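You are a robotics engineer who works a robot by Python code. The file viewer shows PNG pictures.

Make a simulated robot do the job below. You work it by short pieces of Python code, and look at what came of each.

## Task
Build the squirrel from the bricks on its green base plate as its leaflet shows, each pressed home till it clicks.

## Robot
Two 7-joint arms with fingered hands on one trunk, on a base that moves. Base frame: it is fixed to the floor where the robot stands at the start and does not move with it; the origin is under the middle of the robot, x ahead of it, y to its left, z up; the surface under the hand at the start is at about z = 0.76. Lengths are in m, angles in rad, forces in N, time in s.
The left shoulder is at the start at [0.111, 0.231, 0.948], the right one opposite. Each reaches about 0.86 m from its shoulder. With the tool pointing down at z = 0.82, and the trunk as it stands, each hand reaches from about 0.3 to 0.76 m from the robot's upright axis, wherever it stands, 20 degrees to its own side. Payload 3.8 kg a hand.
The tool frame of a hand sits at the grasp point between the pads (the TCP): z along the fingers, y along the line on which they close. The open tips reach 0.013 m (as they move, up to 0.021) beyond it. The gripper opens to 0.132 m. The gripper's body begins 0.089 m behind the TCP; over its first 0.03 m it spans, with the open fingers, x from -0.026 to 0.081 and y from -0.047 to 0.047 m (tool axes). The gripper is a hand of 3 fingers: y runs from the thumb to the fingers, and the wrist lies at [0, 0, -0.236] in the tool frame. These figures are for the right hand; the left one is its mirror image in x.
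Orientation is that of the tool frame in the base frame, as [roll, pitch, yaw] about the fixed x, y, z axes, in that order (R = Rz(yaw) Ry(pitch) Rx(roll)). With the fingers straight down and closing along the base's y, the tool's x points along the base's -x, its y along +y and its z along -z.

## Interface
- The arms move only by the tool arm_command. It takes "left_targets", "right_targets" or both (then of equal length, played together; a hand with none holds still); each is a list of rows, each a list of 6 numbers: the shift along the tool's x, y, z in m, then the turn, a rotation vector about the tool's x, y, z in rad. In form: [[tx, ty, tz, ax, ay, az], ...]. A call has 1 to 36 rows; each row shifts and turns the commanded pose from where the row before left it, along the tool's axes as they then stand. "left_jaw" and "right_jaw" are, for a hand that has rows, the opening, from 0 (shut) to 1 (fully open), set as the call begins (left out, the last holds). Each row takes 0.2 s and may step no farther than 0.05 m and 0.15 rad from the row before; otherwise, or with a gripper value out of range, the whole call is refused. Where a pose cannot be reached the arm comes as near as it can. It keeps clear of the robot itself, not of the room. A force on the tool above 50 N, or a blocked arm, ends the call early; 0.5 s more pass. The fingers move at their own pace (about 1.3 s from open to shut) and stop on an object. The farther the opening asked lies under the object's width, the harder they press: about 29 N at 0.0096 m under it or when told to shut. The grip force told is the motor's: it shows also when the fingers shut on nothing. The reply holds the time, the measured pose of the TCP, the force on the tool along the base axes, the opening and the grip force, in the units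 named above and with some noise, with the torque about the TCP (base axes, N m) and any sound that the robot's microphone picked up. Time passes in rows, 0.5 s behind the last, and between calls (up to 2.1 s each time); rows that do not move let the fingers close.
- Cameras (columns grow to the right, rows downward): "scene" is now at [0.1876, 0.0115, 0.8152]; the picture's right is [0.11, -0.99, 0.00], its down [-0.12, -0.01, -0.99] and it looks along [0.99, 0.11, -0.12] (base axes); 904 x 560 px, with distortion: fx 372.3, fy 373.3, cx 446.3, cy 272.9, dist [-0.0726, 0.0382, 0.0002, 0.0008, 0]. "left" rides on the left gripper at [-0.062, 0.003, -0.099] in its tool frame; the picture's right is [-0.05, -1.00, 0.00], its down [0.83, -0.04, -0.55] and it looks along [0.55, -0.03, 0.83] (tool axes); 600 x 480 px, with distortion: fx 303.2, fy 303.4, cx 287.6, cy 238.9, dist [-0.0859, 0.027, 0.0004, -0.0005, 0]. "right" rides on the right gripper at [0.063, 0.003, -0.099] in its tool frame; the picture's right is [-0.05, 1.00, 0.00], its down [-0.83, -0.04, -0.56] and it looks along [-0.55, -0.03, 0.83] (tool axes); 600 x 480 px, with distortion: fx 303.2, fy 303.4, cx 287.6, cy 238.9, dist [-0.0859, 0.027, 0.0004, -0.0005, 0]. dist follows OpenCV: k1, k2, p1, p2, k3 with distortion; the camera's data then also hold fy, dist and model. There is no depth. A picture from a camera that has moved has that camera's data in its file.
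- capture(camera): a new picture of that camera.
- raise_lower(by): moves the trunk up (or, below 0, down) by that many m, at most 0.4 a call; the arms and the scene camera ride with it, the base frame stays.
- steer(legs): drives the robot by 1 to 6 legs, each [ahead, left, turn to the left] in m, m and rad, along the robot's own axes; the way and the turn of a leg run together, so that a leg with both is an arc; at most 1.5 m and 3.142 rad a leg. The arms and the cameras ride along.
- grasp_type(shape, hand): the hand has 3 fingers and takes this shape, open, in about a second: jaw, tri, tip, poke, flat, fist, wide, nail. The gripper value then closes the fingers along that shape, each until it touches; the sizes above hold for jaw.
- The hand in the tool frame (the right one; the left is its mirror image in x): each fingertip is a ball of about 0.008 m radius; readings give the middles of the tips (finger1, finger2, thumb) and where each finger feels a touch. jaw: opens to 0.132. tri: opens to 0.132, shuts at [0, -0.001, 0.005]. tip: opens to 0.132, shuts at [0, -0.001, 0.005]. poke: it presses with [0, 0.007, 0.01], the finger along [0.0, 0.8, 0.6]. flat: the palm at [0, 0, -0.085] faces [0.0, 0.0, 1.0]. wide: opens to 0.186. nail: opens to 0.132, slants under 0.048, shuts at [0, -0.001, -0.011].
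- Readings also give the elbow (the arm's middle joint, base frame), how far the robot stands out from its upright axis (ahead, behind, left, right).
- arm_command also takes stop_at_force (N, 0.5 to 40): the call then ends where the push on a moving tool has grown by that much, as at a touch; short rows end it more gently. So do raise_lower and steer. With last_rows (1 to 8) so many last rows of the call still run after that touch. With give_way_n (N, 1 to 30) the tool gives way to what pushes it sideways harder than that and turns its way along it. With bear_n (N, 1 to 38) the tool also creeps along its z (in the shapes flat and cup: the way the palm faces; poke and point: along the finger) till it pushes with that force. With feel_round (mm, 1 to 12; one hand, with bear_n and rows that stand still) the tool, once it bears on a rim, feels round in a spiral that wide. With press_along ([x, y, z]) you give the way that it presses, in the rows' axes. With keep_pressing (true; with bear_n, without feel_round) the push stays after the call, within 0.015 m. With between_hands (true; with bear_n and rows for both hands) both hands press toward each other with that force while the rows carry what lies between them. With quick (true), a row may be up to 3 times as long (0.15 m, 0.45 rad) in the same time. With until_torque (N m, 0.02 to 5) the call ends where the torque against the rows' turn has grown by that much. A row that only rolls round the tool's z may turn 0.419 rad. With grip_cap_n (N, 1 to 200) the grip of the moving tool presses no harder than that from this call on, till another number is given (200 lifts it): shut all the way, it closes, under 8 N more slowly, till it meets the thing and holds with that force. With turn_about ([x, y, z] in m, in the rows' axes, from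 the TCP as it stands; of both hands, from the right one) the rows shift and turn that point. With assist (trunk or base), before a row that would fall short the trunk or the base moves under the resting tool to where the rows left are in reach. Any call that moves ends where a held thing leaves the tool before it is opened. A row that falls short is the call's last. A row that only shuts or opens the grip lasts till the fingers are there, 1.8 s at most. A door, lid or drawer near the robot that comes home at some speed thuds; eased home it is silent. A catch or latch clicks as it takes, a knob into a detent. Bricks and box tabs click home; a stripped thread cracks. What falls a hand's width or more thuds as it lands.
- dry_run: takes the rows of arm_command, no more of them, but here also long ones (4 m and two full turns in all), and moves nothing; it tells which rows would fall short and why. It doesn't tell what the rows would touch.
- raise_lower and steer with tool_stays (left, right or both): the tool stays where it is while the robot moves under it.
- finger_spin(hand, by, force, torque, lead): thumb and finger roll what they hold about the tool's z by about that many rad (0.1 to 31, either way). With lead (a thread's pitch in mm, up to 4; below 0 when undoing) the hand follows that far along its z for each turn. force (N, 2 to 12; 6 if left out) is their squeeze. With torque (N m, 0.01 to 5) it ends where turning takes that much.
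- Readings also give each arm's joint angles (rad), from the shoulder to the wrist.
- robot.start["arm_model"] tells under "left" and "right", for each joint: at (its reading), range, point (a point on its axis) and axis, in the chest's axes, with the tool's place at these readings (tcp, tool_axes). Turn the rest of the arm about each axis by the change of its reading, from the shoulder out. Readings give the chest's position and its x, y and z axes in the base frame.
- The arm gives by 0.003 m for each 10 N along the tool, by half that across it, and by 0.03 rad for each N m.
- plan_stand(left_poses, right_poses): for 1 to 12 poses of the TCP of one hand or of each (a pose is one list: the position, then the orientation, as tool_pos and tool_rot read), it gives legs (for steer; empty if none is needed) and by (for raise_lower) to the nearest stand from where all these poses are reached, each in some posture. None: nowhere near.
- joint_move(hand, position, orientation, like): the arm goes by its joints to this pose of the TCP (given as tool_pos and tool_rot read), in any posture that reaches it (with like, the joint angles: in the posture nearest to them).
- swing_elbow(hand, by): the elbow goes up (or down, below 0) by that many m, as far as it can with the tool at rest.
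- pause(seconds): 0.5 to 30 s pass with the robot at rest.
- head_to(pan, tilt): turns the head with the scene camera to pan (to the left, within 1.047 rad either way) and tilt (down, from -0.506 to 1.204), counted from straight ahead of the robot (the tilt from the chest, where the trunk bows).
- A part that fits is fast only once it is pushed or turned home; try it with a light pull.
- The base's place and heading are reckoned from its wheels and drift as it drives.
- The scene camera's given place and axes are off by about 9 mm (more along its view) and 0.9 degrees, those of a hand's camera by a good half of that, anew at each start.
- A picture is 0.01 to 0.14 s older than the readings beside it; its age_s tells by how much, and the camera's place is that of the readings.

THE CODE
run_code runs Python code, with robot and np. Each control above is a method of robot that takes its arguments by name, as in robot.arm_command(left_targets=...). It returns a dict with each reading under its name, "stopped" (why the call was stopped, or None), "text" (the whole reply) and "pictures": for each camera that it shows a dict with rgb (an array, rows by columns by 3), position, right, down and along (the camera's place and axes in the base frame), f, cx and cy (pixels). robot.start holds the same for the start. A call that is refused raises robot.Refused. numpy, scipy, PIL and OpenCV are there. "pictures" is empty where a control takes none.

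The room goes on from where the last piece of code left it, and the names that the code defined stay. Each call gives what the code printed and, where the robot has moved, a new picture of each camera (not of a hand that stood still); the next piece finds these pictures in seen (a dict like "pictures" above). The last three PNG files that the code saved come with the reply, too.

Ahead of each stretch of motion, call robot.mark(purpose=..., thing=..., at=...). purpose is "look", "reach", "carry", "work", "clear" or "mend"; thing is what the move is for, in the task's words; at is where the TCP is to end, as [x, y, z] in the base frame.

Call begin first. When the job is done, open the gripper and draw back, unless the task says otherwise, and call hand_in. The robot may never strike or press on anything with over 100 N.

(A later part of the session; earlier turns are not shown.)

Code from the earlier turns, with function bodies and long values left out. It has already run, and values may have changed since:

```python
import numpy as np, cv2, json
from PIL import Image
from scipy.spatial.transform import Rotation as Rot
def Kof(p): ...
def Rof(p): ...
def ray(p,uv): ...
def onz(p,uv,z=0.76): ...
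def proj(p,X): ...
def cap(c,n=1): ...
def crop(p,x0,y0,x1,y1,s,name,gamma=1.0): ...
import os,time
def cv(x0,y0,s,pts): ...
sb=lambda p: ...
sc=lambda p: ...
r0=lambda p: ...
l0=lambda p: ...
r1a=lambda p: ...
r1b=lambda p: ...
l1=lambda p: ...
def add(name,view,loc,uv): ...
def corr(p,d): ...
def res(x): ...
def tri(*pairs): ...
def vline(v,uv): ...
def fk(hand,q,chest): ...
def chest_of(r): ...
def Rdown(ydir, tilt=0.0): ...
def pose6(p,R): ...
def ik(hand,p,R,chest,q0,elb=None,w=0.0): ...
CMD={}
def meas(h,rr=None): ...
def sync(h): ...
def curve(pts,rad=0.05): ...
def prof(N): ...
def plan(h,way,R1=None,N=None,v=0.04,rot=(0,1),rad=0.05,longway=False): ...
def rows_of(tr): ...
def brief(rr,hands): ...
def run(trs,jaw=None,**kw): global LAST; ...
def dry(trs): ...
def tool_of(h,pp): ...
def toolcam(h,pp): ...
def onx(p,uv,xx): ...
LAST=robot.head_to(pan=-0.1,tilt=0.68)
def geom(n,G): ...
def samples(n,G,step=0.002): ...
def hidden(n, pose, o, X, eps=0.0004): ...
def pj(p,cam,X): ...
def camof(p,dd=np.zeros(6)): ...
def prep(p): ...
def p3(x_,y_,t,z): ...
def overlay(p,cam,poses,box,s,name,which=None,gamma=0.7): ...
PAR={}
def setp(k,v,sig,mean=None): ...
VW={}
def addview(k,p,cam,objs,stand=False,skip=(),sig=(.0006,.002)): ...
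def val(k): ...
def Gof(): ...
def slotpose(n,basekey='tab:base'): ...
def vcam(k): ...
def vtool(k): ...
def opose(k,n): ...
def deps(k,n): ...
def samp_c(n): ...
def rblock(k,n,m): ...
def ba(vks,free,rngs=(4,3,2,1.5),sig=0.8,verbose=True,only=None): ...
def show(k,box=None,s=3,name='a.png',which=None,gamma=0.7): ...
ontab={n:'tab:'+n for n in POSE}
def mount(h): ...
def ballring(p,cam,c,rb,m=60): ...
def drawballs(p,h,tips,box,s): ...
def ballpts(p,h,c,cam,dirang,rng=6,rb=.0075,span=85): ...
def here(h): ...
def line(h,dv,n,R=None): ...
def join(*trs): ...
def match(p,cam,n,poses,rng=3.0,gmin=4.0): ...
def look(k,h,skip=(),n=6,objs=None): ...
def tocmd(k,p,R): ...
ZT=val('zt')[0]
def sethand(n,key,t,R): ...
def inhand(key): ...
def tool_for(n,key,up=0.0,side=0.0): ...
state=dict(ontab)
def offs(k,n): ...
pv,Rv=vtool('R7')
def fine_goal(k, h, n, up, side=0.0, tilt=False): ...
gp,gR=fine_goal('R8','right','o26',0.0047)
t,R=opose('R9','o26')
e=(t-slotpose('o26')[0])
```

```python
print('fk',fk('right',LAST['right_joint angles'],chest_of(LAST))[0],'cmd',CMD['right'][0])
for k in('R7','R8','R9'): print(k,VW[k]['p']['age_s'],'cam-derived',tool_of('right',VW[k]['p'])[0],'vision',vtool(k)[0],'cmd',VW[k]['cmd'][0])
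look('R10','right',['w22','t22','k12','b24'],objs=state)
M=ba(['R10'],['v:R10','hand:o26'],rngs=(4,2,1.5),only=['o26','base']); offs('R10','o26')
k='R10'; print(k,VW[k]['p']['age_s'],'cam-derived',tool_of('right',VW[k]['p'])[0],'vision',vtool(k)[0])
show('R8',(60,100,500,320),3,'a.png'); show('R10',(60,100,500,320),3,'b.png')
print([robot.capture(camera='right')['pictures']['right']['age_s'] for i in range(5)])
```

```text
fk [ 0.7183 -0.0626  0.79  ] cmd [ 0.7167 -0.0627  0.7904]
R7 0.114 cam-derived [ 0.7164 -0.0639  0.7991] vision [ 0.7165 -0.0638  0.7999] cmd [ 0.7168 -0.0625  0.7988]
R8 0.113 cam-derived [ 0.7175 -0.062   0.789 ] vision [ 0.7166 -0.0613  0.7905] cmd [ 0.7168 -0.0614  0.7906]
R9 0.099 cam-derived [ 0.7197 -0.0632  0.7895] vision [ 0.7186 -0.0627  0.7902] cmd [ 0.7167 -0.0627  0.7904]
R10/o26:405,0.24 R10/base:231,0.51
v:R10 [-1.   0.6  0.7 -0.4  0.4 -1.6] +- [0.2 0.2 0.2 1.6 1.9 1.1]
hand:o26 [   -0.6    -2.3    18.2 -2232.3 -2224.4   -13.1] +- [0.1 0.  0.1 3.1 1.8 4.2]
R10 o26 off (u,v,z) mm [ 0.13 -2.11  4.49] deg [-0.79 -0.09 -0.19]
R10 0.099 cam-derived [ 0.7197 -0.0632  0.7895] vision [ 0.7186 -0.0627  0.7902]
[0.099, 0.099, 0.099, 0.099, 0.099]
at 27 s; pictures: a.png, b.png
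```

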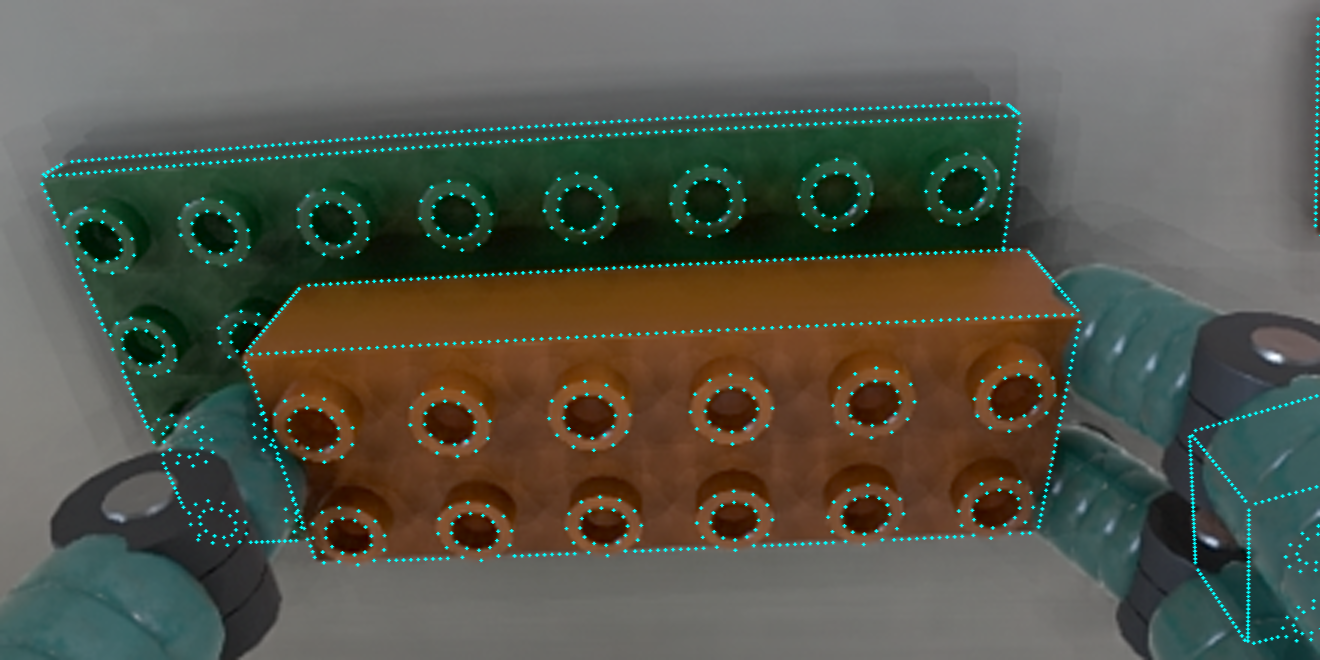

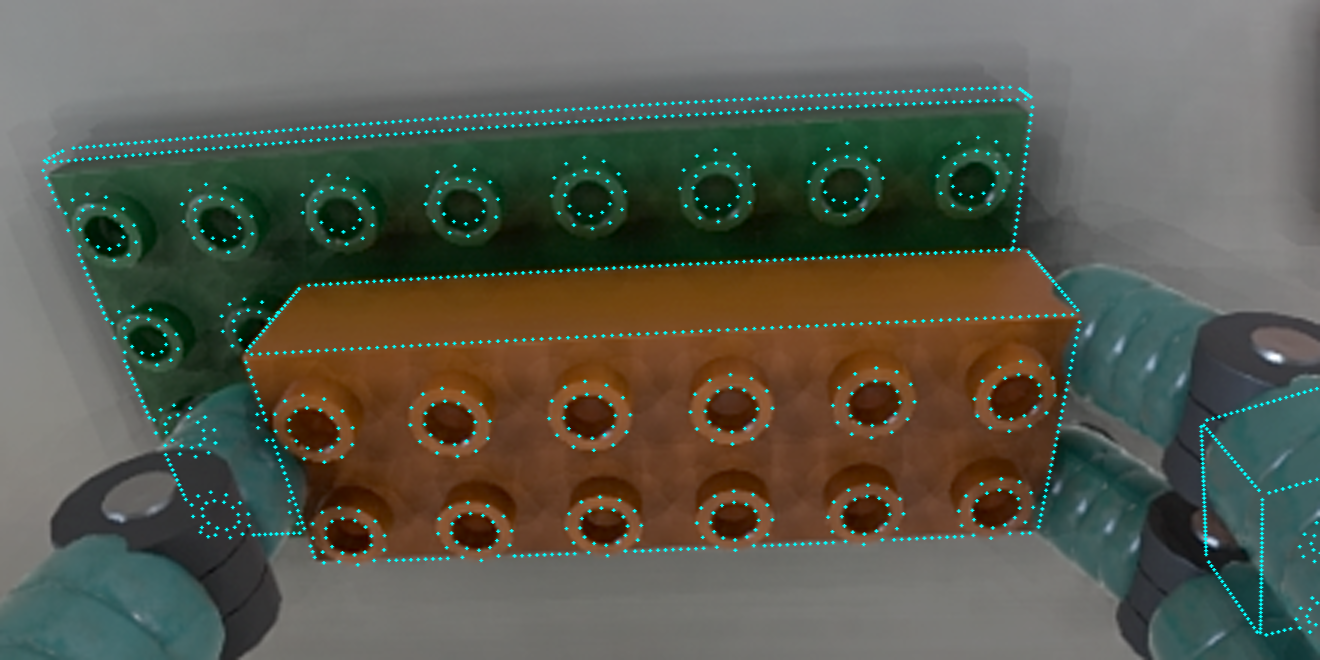

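```python
def score(k,names):
    ps={n:opose(k,n) for n in VW[k]['objs']}; cam=vcam(k); s=0
    for n in names:
        m=match(VW[k]['p'],cam,n,ps,1.5)
        if m: s+=np.sum(m['w']*np.exp(-0.5*(m['off']/0.7)**2))
    return s
def search(k,key,idx,names,rad=0.003,step=0.001):
    v=PAR[key][0]; v0=v.copy(); best=(-1,None)
    for a in np.arange(-rad,rad+1e-6,step):
        for b in np.arange(-rad,rad+1e-6,step):
            v[:]=v0; v[idx[0]]+=a; v[idx[1]]+=b; s=score(k,names)
            if s>best[0]: best=(s,v.copy())
    v[:]=best[1]; return best[0]
def fitview(k,ref,held=None,extra=(),verbose=True):
    h=VW[k]['cam']; key='v:'+k; PAR[key][0][:]=0; PAR[key][2][:3]=.002; PAR[key][2][3:]=.003
    if h!='scene':
        pv,Rv=vtool(k); PAR[key][0][:3]=VW[k]['cmd'][0]-pv
    search(k,key,(0,1),ref,rad=0.002)
    free=[key]+list(extra); only=list(ref)
    if held: free.append(VW[k]['objs'][held]); only.append(held)
    M=ba([k],free,rngs=(3,2,1.5,1.5),only=only,verbose=False)
    if verbose:
        print(k,' '.join('%s:%d,%.2f'%(n,len(m['w']),np.median(abs(rblock(k,n,m)))) for k,n,m in M))
        if h!='scene':
            pv,Rv=vtool(k); print('   vision-cmd mm',((pv-VW[k]['cmd'][0])*1000).round(2),'deg',np.degrees(Rot.from_matrix(Rv@VW[k]['cmd'][1].T).as_rotvec()).round(2))
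        if held:
            t,R=inhand(VW[k]['objs'][held]); print('   in hand',(t*1000).round(2),np.degrees(Rot.from_matrix(R).as_euler('xyz')).round(2)); offs(k,held)
    return M
t0=time.time(); M=fitview('R10',['base'],'o26'); print(time.time()-t0); show('R10',(60,100,500,320),3,'b.png')
```

```text
R10 o26:405,0.24 base:383,0.25
   vision-cmd mm [0.52 0.23 0.02] deg [ 0.02 -0.01 -0.04]
   in hand [-0.6  -2.32 18.16] [179.27   0.06  89.8 ]
R10 o26 off (u,v,z) mm [ 0.21 -0.67  4.8 ] deg [-0.74 -0.07 -0.13]
0.8711574077606201
at 27 s; pictures: b.png
```

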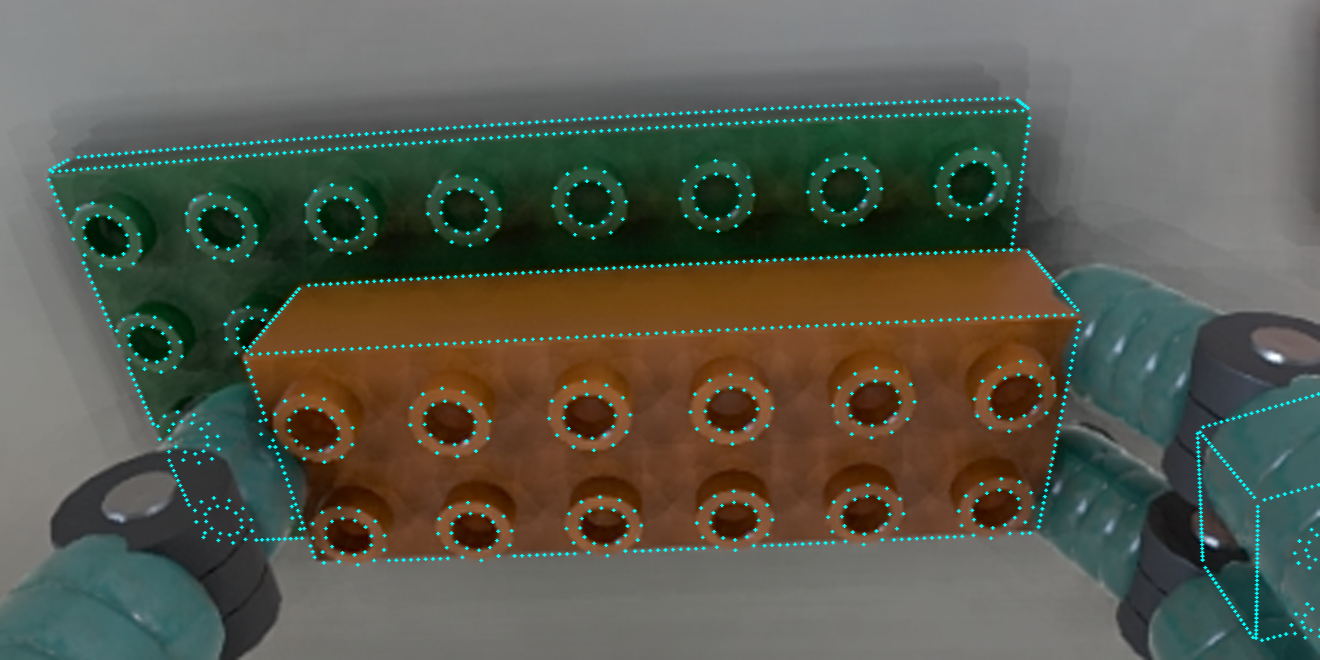

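```python
gp,gR=fine_goal('R10','right','o26',0.0048)
robot.mark(purpose="work", thing="orange 2x6 brick", at=[float(v) for v in gp-[0,0,0.0048]])
tr=plan('right',[gp],gR,N=1); tr=tr+[tr[-1]]*7
rr=run({'right':tr},bear_n=25)
look('R11','right',objs=state); VW['R11']['cmd']=meas('right')
M=fitview('R11',['base'],'o26'); show('R11',(60,100,500,320),3,'b.png')
```

```text
t 28.6 stopped: None | chest [0.2174, -0.0015, 1.1608] robot [0.2143, 0.0004, -0.004] out [0.551, 0.28, 0.623, 0.375]
  right [ 0.7182 -0.0619  0.7862] d_cmd mm [ 2.2  1.  -4.2] deg [ 0.   -0.46 -0.04] F [-1.2, -1.6, 23.2] T [-0.13, 0.0, 0.0] open 0.0817 grip 28.3
   q [1.602, 0.613, -1.559, 1.412, 1.503, -1.222, -0.356] elbow [0.5749, -0.3054, 1.1268] tips [[0.0122, 0.049, 0.0045], [-0.012, 0.0491, 0.0057], [0.0001, -0.057, 0.003]]
  >> left_mean force: [-0.19, 0.08, -0.24]
  >> right_mean force: [-1.11, -1.91, 21.78]
  >> right_touch: [[0.0118, 0.0445, 0.0047], [-0.0118, 0.044, 0.0047], [-0.0001, -0.0516, 0.001]]
  >> right joints allow a turn about the tool's z of: [3.316, -2.618]
R11 o26:411,0.27 base:383,0.29
   vision-cmd mm [-0.89  0.75  0.29] deg [-0.    0.06  0.01]
   in hand [-0.4  -3.89 16.46] [-179.8    -0.11   89.91]
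R11 o26 off (u,v,z) mm [ 0.02 -0.63  2.53] deg [-0.2   0.08 -0.11]
at 29 s; pictures: scene, right, b.png
```

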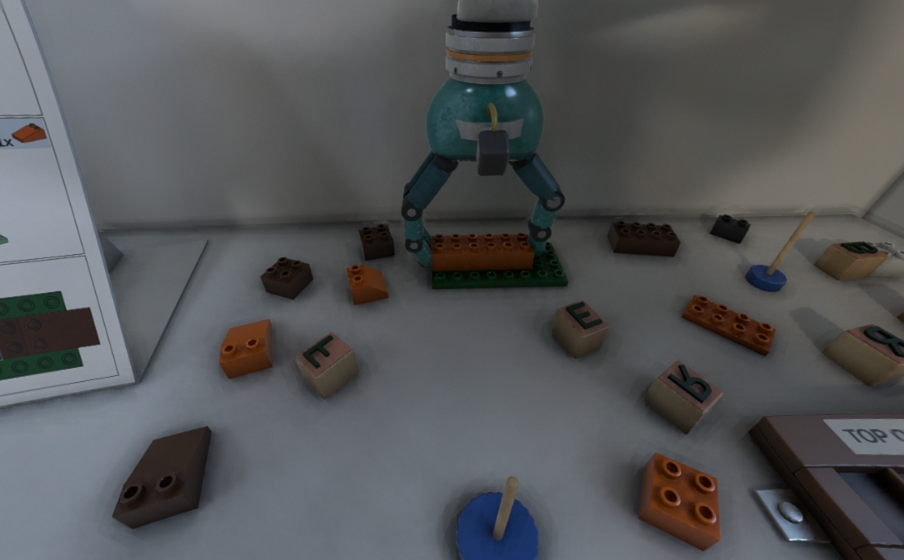

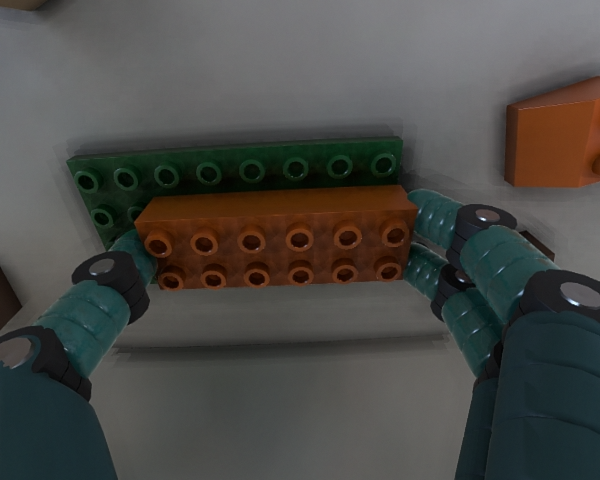

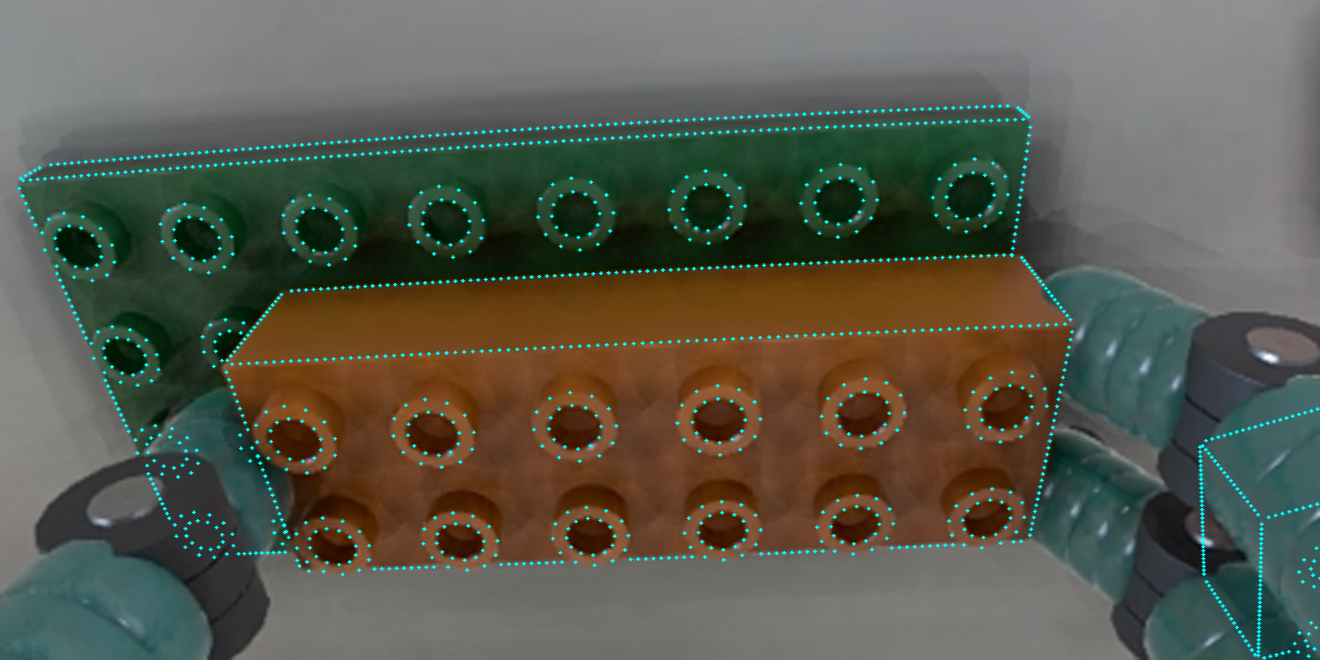

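```python
rr=run({'right':line('right',[0,0,0],8)},bear_n=38)
look('R12','right',objs=state); VW['R12']['cmd']=meas('right')
M=fitview('R12',['base'],'o26'); show('R12',(60,100,500,320),3,'b.png')
```

```text
t 30.5 stopped: None | chest [0.2166, -0.0011, 1.1609] robot [0.2143, 0.0004, -0.004] out [0.55, 0.28, 0.623, 0.374]
  right [ 0.7178 -0.0613  0.7825] d_cmd mm [ 1.8  1.6 -7.9] deg [ 0.21 -0.82 -0.04] F [-3.3, -3.7, 37.8] T [-0.08, 0.02, 0.0] open 0.0799 grip 29.0
   q [1.592, 0.606, -1.559, 1.401, 1.494, -1.213, -0.36] elbow [0.5783, -0.3036, 1.1199] tips [[0.0122, 0.0476, 0.0037], [-0.0116, 0.0475, 0.0033], [0.0001, -0.058, 0.0031]]
  >> left_mean force: [-0.16, -0.04, -0.09]
  >> right_mean force: [-3.37, -2.58, 33.83]
  >> right_touch: [[0.012, 0.0428, 0.0044], [-0.0122, 0.0428, 0.004], [-0.0003, -0.053, -0.0008]]
  >> right joints allow a turn about the tool's z of: [3.316, -2.618]
  >> heard: click
R12 o26:407,0.23 base:386,0.26
   vision-cmd mm [-0.43  1.21 -0.42] deg [0.04 0.21 0.03]
   in hand [-0.26 -4.98 14.7 ] [179.86  -0.36  89.86]
R12 o26 off (u,v,z) mm [ 0.05 -0.53 -0.15] deg [-0.73  0.07 -0.04]
at 30 s; pictures: scene, right, b.png
```

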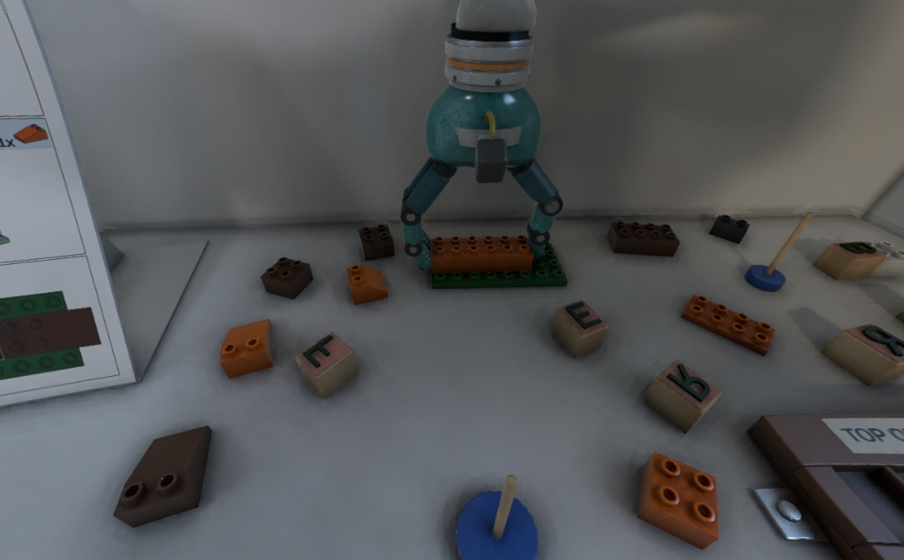

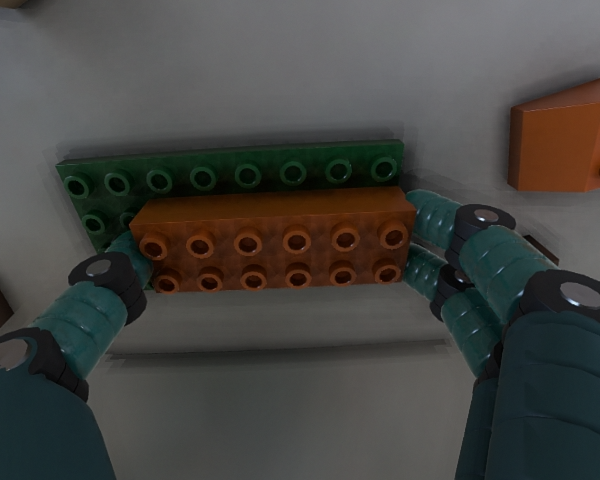

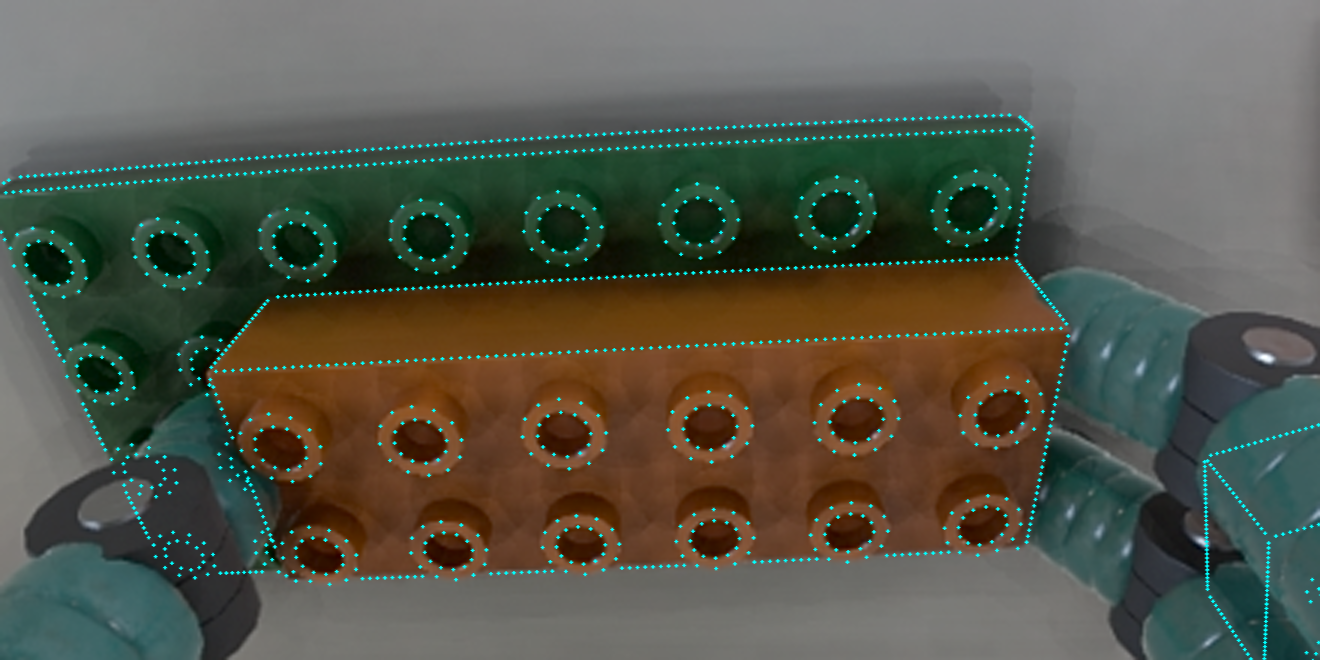

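```python
LAST=robot.pause(seconds=0.5); brief(LAST,['right'])
print(robot.dry_run(right_targets=[[0,0,0,0,0,0]])['text'])
```

```text
t 31.0 stopped: None | chest [0.2167, -0.001, 1.1609] robot [0.2143, 0.0004, -0.004] out [0.55, 0.28, 0.623, 0.374]
  right [ 0.7178 -0.0613  0.7824] d_cmd mm [ 1.8  1.6 -8. ] deg [ 0.21 -0.82 -0.04] F [-4.2, -2.3, 37.7] T [-0.13, 0.03, -0.01] open 0.0799 grip 29.0
   q [1.592, 0.606, -1.559, 1.401, 1.494, -1.213, -0.358] elbow [0.5747, -0.3011, 1.1199] tips [[0.0122, 0.0476, 0.0037], [-0.0116, 0.0475, 0.0033], [0.0001, -0.058, 0.0031]]
  >> left_mean force: [0.08, -0.23, -0.18]
  >> right_mean force: [-3.85, -3.48, 37.46]
  >> right_touch: [[0.0116, 0.0426, 0.0042], [-0.0121, 0.0423, 0.0035], [0.0006, -0.0531, 0.0]]
every row is in reach
right fingertips at the last pose, as now bent (base frame): [[0.708, -0.015, 0.759], [0.732, -0.016, 0.759], [0.713, -0.121, 0.76]]
at 31 s; pictures: scene
```

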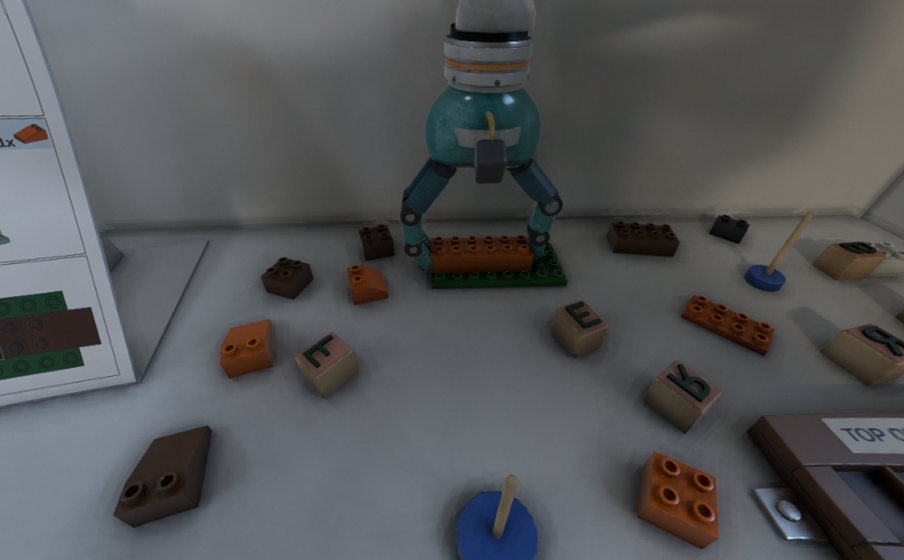

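```python
import re
def getcmd(h,verbose=True):
    R=CMD[h][1]; tips=np.array(LAST[h+'_fingertips']); acc=[]
    for k in range(5):
        dv=np.ones(3)*(k-2)*0.0002
        txt=robot.dry_run(**{h+'_targets':[[float(v) for v in R.T@dv]+[0,0,0]]})['text']
        P=np.array(json.loads(re.search(h+r' fingertips at the last pose.*?: (\[\[.*\]\])',txt).group(1)))
        acc.append((P-tips@R.T).mean(0)-dv)
    p=np.mean(acc,0)
    if verbose: print('aim',h,p,'- tracked mm',((p-CMD[h][0])*1000).round(1))
    return p
getcmd('left')
p=getcmd('right'); CMD['right']=(np.r_[CMD['right'][0][:2],p[2]],CMD['right'][1])
robot.mark(purpose="work", thing="orange 2x6 brick", at=[0.7168,-0.0627,0.7865])
tr=plan('right',[np.r_[CMD['right'][0][:2],0.7865]],N=3); tr+= [tr[-1]]*2
rr=run({'right':tr})
look('R13','right',objs=state)
setp('free:base',np.r_[val('tab:base')[:2],ZT,0,0,val('tab:base')[2]],[.003]*3+[.03]*3)
M=fitview('R13',['base','os22'],'o26')
look('S13','scene',objs=dict(ontab,base='free:base',o26='mod:base'),skip=['w22','o26']); M=ba(['S13'],['v:S13','free:base'],rngs=(3,2,1.5))
```

```text
aim left [0.4765 0.3858 0.9521] - tracked mm [ 0.4  0.3 -0.5]
aim right [ 0.7174 -0.0629  0.763 ] - tracked mm [  1.4   0.  -27.4]
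t 32.6 stopped: None | chest [0.219, 0.0, 1.1603] robot [0.2143, 0.0004, -0.004] out [0.55, 0.28, 0.623, 0.379]
  right [ 0.7172 -0.0633  0.787 ] d_cmd mm [ 1.2 -0.4  0.5] deg [ 0.25 -0.25 -0.04] F [0.3, -0.7, -0.3] T [-0.02, -0.02, -0.02] open 0.0814 grip 29.3
   q [1.593, 0.625, -1.548, 1.426, 1.496, -1.225, -0.354] elbow [0.5758, -0.3108, 1.1271] tips [[0.0119, 0.0487, 0.0058], [-0.0119, 0.0493, 0.0054], [0.0006, -0.0564, 0.0033]]
  >> left_mean force: [-0.16, -0.05, 0.08]
  >> right_mean force: [-0.08, -0.09, -0.37]
  >> right_touch: [[0.0123, 0.0439, 0.005], [-0.0115, 0.0443, 0.0051], [0.001, -0.0514, 0.0013]]
  >> right joints allow a turn about the tool's z of: [3.316, -2.618]
R13 o26:407,0.26 os22:50,0.76 base:381,0.32
   vision-cmd mm [ 1.22  2.06 -2.48] deg [ 0.56 -0.22  0.03]
   in hand [-0.46 -4.29 16.54] [179.67  -0.5   89.89]
R13 o26 off (u,v,z) mm [ 0.06 -0.49 -0.07] deg [-0.52 -0.07 -0.03]
S13/o22:201,0.30 S13/op24:219,0.26 S13/b24:204,0.25 S13/k12:74,0.21 S13/os23:173,0.22 S13/bs23:158,0.27 S13/os22:114,0.23 S13/b22a:121,0.24 S13/b22b:138,0.32 S13/base:209,0.37
v:S13 [ 0.  -0.   0.   0.6  0.7  0.6] +- [0.1 0.1 0.1 0.3 0.5 0.2]
free:base [ 712.2  -79.6  762.6  -34.3   -4.8 1489.5] +- [ 1.2  0.5  1.1 14.  19.2 11.5]
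at 33 s; pictures: scene, right
```

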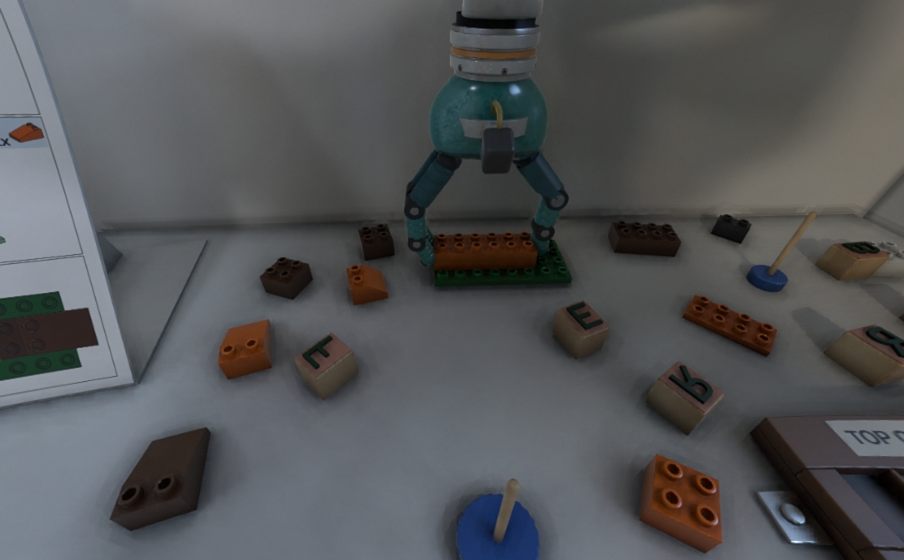

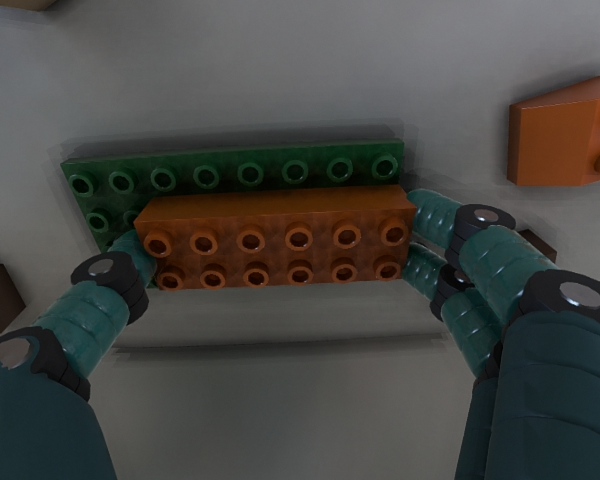

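```python
robot.mark(purpose="clear", thing="orange 2x6 brick", at=[0.7168,-0.0627,0.82])
p0=CMD['right'][0]
rr=run({'right':plan('right',[p0-[0,0,0.0028]],N=1)})
p0=CMD['right'][0]
rr=run({'right':join(line('right',[0,0,0],2),plan('right',[p0+[0,0,0.035]],N=3))},jaw={'right':0.108})
sx,sy,stt=val('tab:os22'); us=np.array([np.cos(stt),np.sin(stt),0])
gp=np.array([sx,sy,0.815])
robot.mark(purpose="reach", thing="orange 2x2 slope", at=[float(sx),float(sy),0.78])
tr=plan('right',[[0.708,-0.02,0.84],[sx,sy,0.84],gp],Rdown(stt+np.pi/2),v=0.03,rot=(0,.9),rad=0.03); tr+=[tr[-1]]
rr=run({'right':tr},jaw={'right':0.045})
setp('tab:base0',val('tab:base'),[.02,.02,.3])
for k in VW:
    for n,key in VW[k]['objs'].items():
        if key=='tab:base': VW[k]['objs'][n]='tab:base0'
        if key=='mod:base': VW[k]['objs'][n]='mod:base0'
state['o26']='mod:base'
look('R14','right',objs=state); look('S14','scene',['w22'],objs=state)
PAR['tab:base'][0][1]-=0.002
M=fitview('R14',['os22','op24','b24','b22b'])
search('R14','tab:base',(0,1),['base','o26'],0.002); M=ba(['R14','S14'],['v:R14','v:S14','tab:base'],rngs=(3,2,1.5)); show('R14',None,2)
a=VW['R6']['p']['rgb'].astype(float); b=VW['R7']['p']['rgb'].astype(float)
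Image.fromarray(np.vstack([a[170:320,60:540],b[170:320,60:540]]).astype(np.uint8)).resize((1440,900),Image.BICUBIC).save('b.png')
```

```text
t 33.1 stopped: None | chest [0.2187, 0.0, 1.1604] robot [0.2143, 0.0004, -0.004] out [0.551, 0.28, 0.623, 0.377]
  right [ 0.7186 -0.0638  0.784 ] d_cmd mm [ 2.6 -0.9  0.3] deg [ 0.36 -0.31 -0.04] F [0.1, 0.2, 1.2] T [0.04, -0.03, -0.04] open 0.0814 grip 29.0
   q [1.59, 0.618, -1.548, 1.417, 1.494, -1.222, -0.358] elbow [0.573, -0.3047, 1.1208] tips [[0.0119, 0.0487, 0.0058], [-0.0119, 0.0493, 0.0054], [0.0006, -0.0564, 0.0033]]
  >> right_touch: [[0.0119, 0.0445, 0.0052], [-0.012, 0.0444, 0.0049], [-0.0003, -0.0519, 0.0005]]
  >> right joints allow a turn about the tool's z of: [3.316, -2.618]
t 36.2 stopped: None | chest [0.2189, 0.0, 1.1604] robot [0.2143, 0.0004, -0.004] out [0.55, 0.28, 0.623, 0.383]
  right [ 0.7178 -0.0629  0.8194] d_cmd mm [1.8 0.  0.7] deg [ 0.25 -0.25 -0.04] F [-0.8, 0.5, 1.7] T [-0.01, -0.01, 0.02] open 0.1086 grip 0.1
   q [1.634, 0.656, -1.515, 1.471, 1.525, -1.278, -0.342] elbow [0.5765, -0.3113, 1.1429] tips [[0.0115, 0.0619, 0.0053], [-0.0122, 0.0622, 0.005], [-0.0001, -0.0622, 0.0037]]
  >> right joints allow a turn about the tool's z of: [3.316, -2.618]
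t 39.7 stopped: None | chest [0.2187, 0.0, 1.1606] robot [0.2143, 0.0004, -0.004] out [0.546, 0.28, 0.623, 0.31]
  right [0.6936 0.0415 0.8146] d_cmd mm [ 1.6 -2.1 -0.4] deg [ 0.19 -0.05  0.01] F [-0.6, 0.3, -0.8] T [-0.01, -0.02, 0.01] open 0.044 grip 0.0
   q [1.682, 0.386, -1.513, 1.319, 1.524, -1.302, 1.056] elbow [0.5808, -0.2271, 1.1312] tips [[0.0117, 0.0299, 0.005], [-0.0113, 0.0303, 0.0053], [0.0, -0.03, 0.0039]]
  >> right joints allow a turn about the tool's z of: [1.92, -4.014]
R14 op24:202,0.20 b24:202,0.24 os22:152,0.31 b22b:38,0.33
   vision-cmd mm [-0.13 -0.66 -0.51] deg [ 0.18 -0.14 -0.01]
R14/o26:471,0.22 R14/o22:24,0.50 R14/op24:202,0.20 R14/b24:202,0.24 R14/os22:151,0.31 R14/b22a:132,0.48 R14/b22b:38,0.33 R14/base:474,0.27 S14/o26:273,0.34 S14/o22:201,0.27 S14/op24:219,0.26 S14/b24:198,0.26 S14/k12:76,0.21 S14/os23:173,0.26 S14/bs23:156,0.26 S14/os22:95,0.22 S14/b22a:120,0.21 S14/b22b:42,0.25 S14/base:316,0.26
v:R14 [-0.7 -0.2 -0.3 -0.8 -0.2  0.3] +- [0.1 0.1 0.1 0.4 0.7 0.3]
v:S14 [ 0.1 -0.1 -0.   0.7  0.8  0.6] +- [0.1 0.1 0.1 0.3 0.4 0.2]
tab:base [ 715.2  -82.2 1505.5] +- [0.1 0.1 0.9]
at 40 s; pictures: scene, right, a.png, b.png
```

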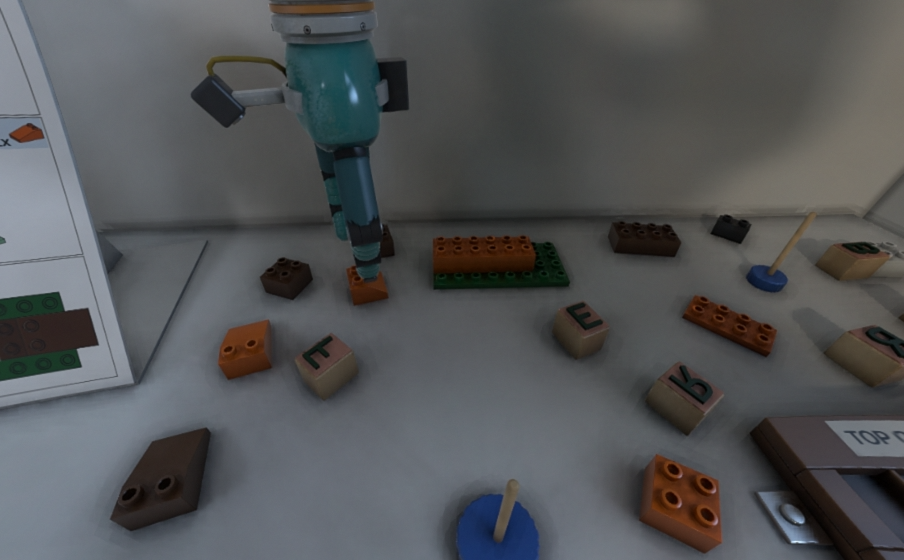

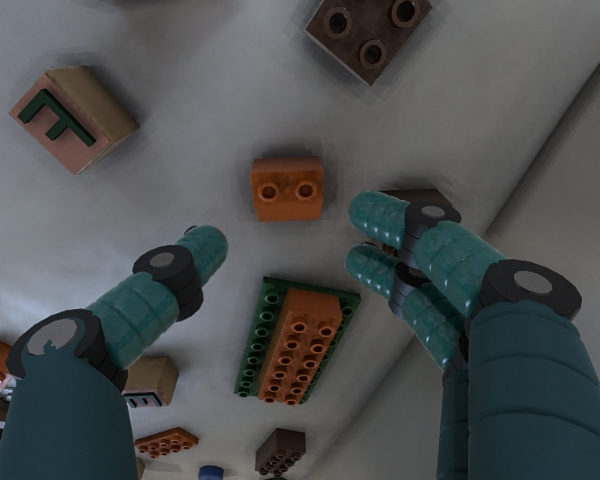

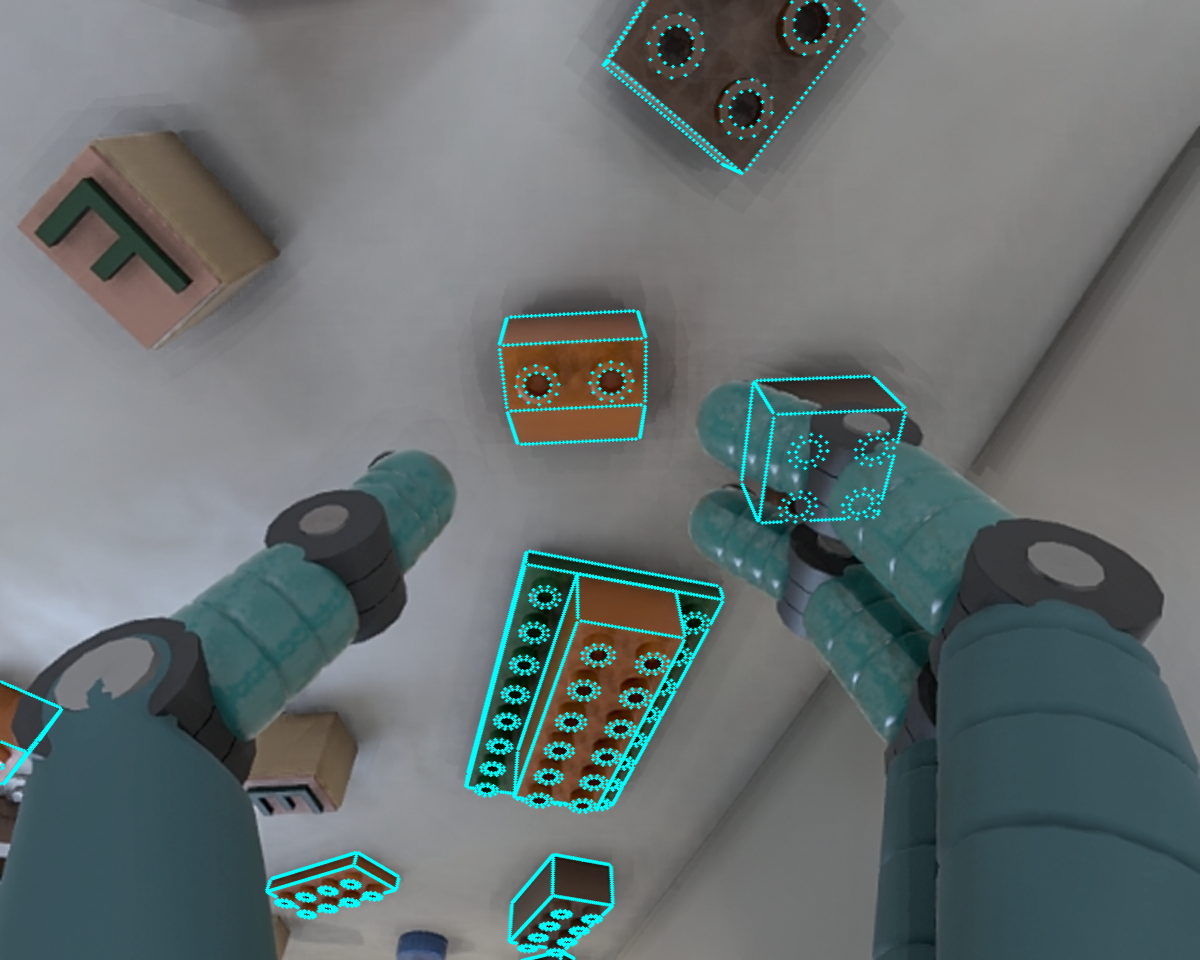

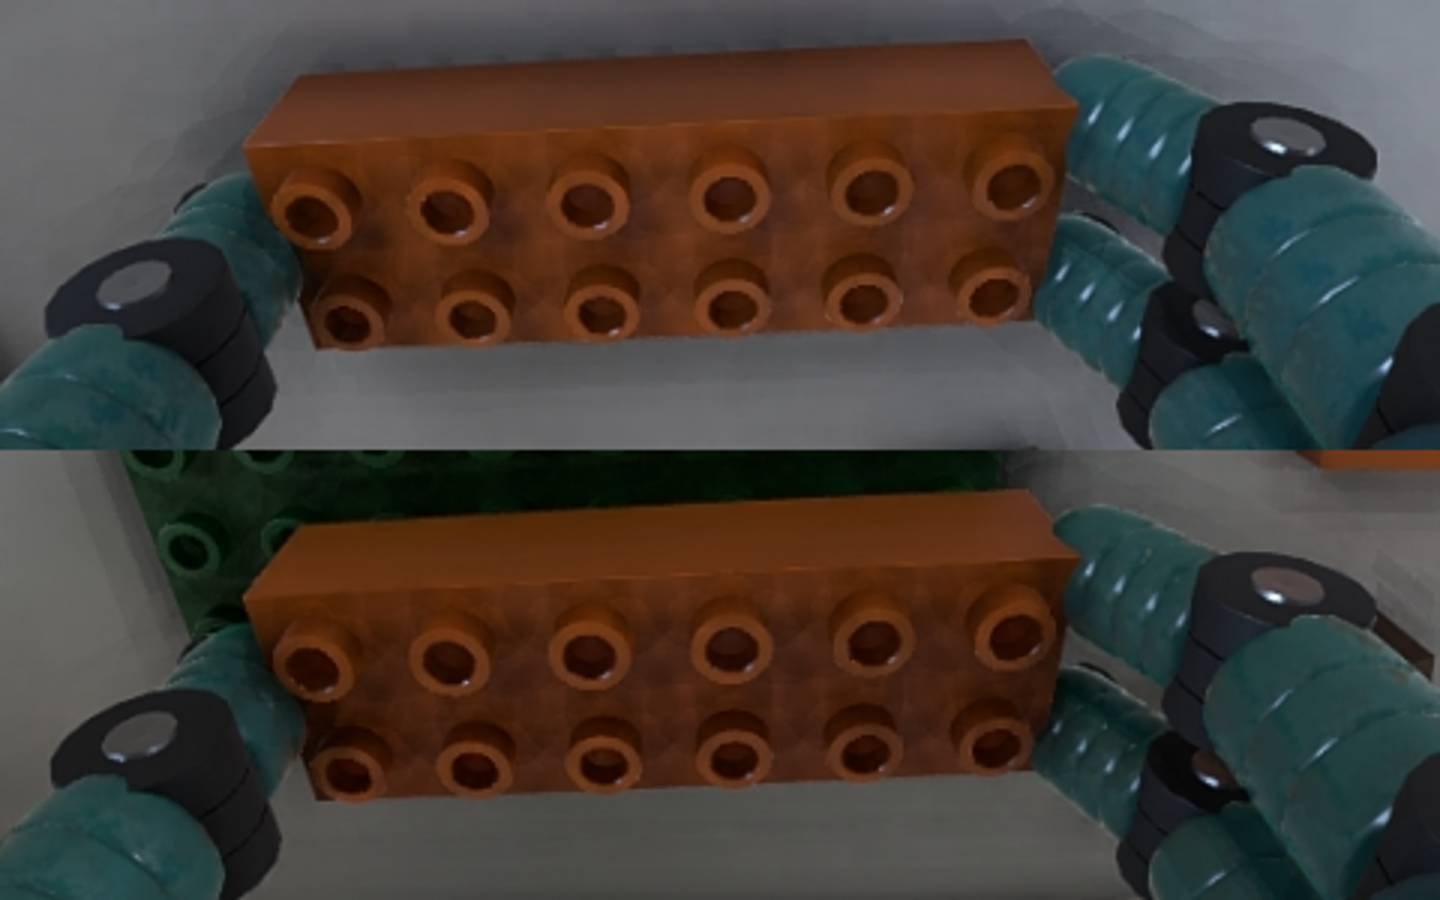

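```python
def grasp(h,k,gp,gR,thing,mid=0.022,jaw=0.0,cap_n=None,n=3):
    gp,gR=tocmd(k,gp,gR)
    robot.mark(purpose="reach", thing=thing, at=[float(v) for v in gp])
    rr=run({h:plan(h,[gp+[0,0,mid],gp],gR,v=0.008,rot=(0,.5),rad=.01)},stop_at_force=5)
    if rr['stopped'] is not None: return False
    kw={} if cap_n is None else dict(grip_cap_n=cap_n)
    rr=run({h:line(h,[0,0,0],n)},jaw={h:jaw},**kw); return True
def takeup(k,h,n,refs):
    # the brick is now in the hand: start from its pose on the table, fit it in the hand
    tabkey=state[n]; look(k,h,objs=state); fitview(k,refs)
    pv,Rv=vtool(k); t,R=opose(k,n); key='hand:'+n; sethand(n,key,Rv.T@(t-pv),Rv.T@R)
    state[n]=key; VW[k]['objs']=dict(state)
    search(k,key,(0,1),[n],0.003,0.00075); M=ba([k],[key],rngs=(5,3,2,1.5),only=[n],verbose=False)
    t,R=inhand(key); print('   in hand',(t*1000).round(2),np.degrees(Rot.from_matrix(R).as_euler('xyz')).round(2),[(len(m['w']),np.median(abs(rblock(k,n,m))).round(2)) for _,_,m in M])
M=ba(['R14'],['tab:os22'],rngs=(2,1.5),only=['os22'])
sx,sy,stt=val('tab:os22')
if grasp('right','R14',[sx,sy,ZT+0.018],Rdown(stt+np.pi/2),"orange 2x2 slope"):
    takeup('R15','right','os22',['base','o26','op24']); show('R15',(150,100,450,350),4)
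```

```text
R14/os22:151,0.30
tab:os22 [  692.     43.5 -1349.1] +- [0.1 0.1 5.6]
t 41.8 stopped: None | chest [0.2187, 0.0, 1.1605] robot [0.2143, 0.0004, -0.004] out [0.547, 0.28, 0.623, 0.307]
  right [0.6933 0.0455 0.7804] d_cmd mm [1.3 1.1 0.2] deg [ 0.27 -0.19 -0.11] F [0.2, -0.4, -0.2] T [-0.01, -0.03, -0.01] open 0.044 grip 0.1
   q [1.632, 0.339, -1.534, 1.248, 1.485, -1.265, 1.04] elbow [0.5811, -0.2197, 1.1069] tips [[0.0117, 0.0299, 0.005], [-0.0113, 0.0303, 0.0053], [0.0, -0.03, 0.0039]]
  >> right joints allow a turn about the tool's z of: [1.92, -4.014]
t 43.3 stopped: None | chest [0.2185, -0.0001, 1.1606] robot [0.2143, 0.0004, -0.004] out [0.541, 0.28, 0.623, 0.307]
  right [0.6952 0.0446 0.7817] d_cmd mm [3.2 0.2 1.5] deg [ 0.18 -0.33 -0.22] F [0.6, 0.1, 2.7] T [-0.03, -0.05, -0.03] open 0.027 grip 29.2
   q [1.634, 0.34, -1.534, 1.251, 1.485, -1.265, 1.044] elbow [0.5796, -0.2177, 1.1097] tips [[0.0123, 0.0215, 0.0049], [-0.0117, 0.0183, 0.0043], [-0.0003, -0.0194, 0.0024]]
  >> left_mean force: [0.11, -0.12, 0.05]
  >> right_mean force: [-0.19, -0.39, 0.87]
  >> right_touch: [[0.0109, 0.0169, 0.0048], [-0.0101, 0.0173, 0.0111], [0.0002, -0.0145, 0.0028]]
  >> right joints allow a turn about the tool's z of: [1.92, -4.014]
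R15 o26:455,0.24 op24:49,0.18 base:445,0.26
   vision-cmd mm [0.97 1.21 2.04] deg [ 0.21 -0.35 -0.14]
   in hand [-1.71 -0.49 19.9 ] [174.73  -1.2  176.71] [(124, np.float64(0.31))]
at 43 s; pictures: scene, right, a.png
```

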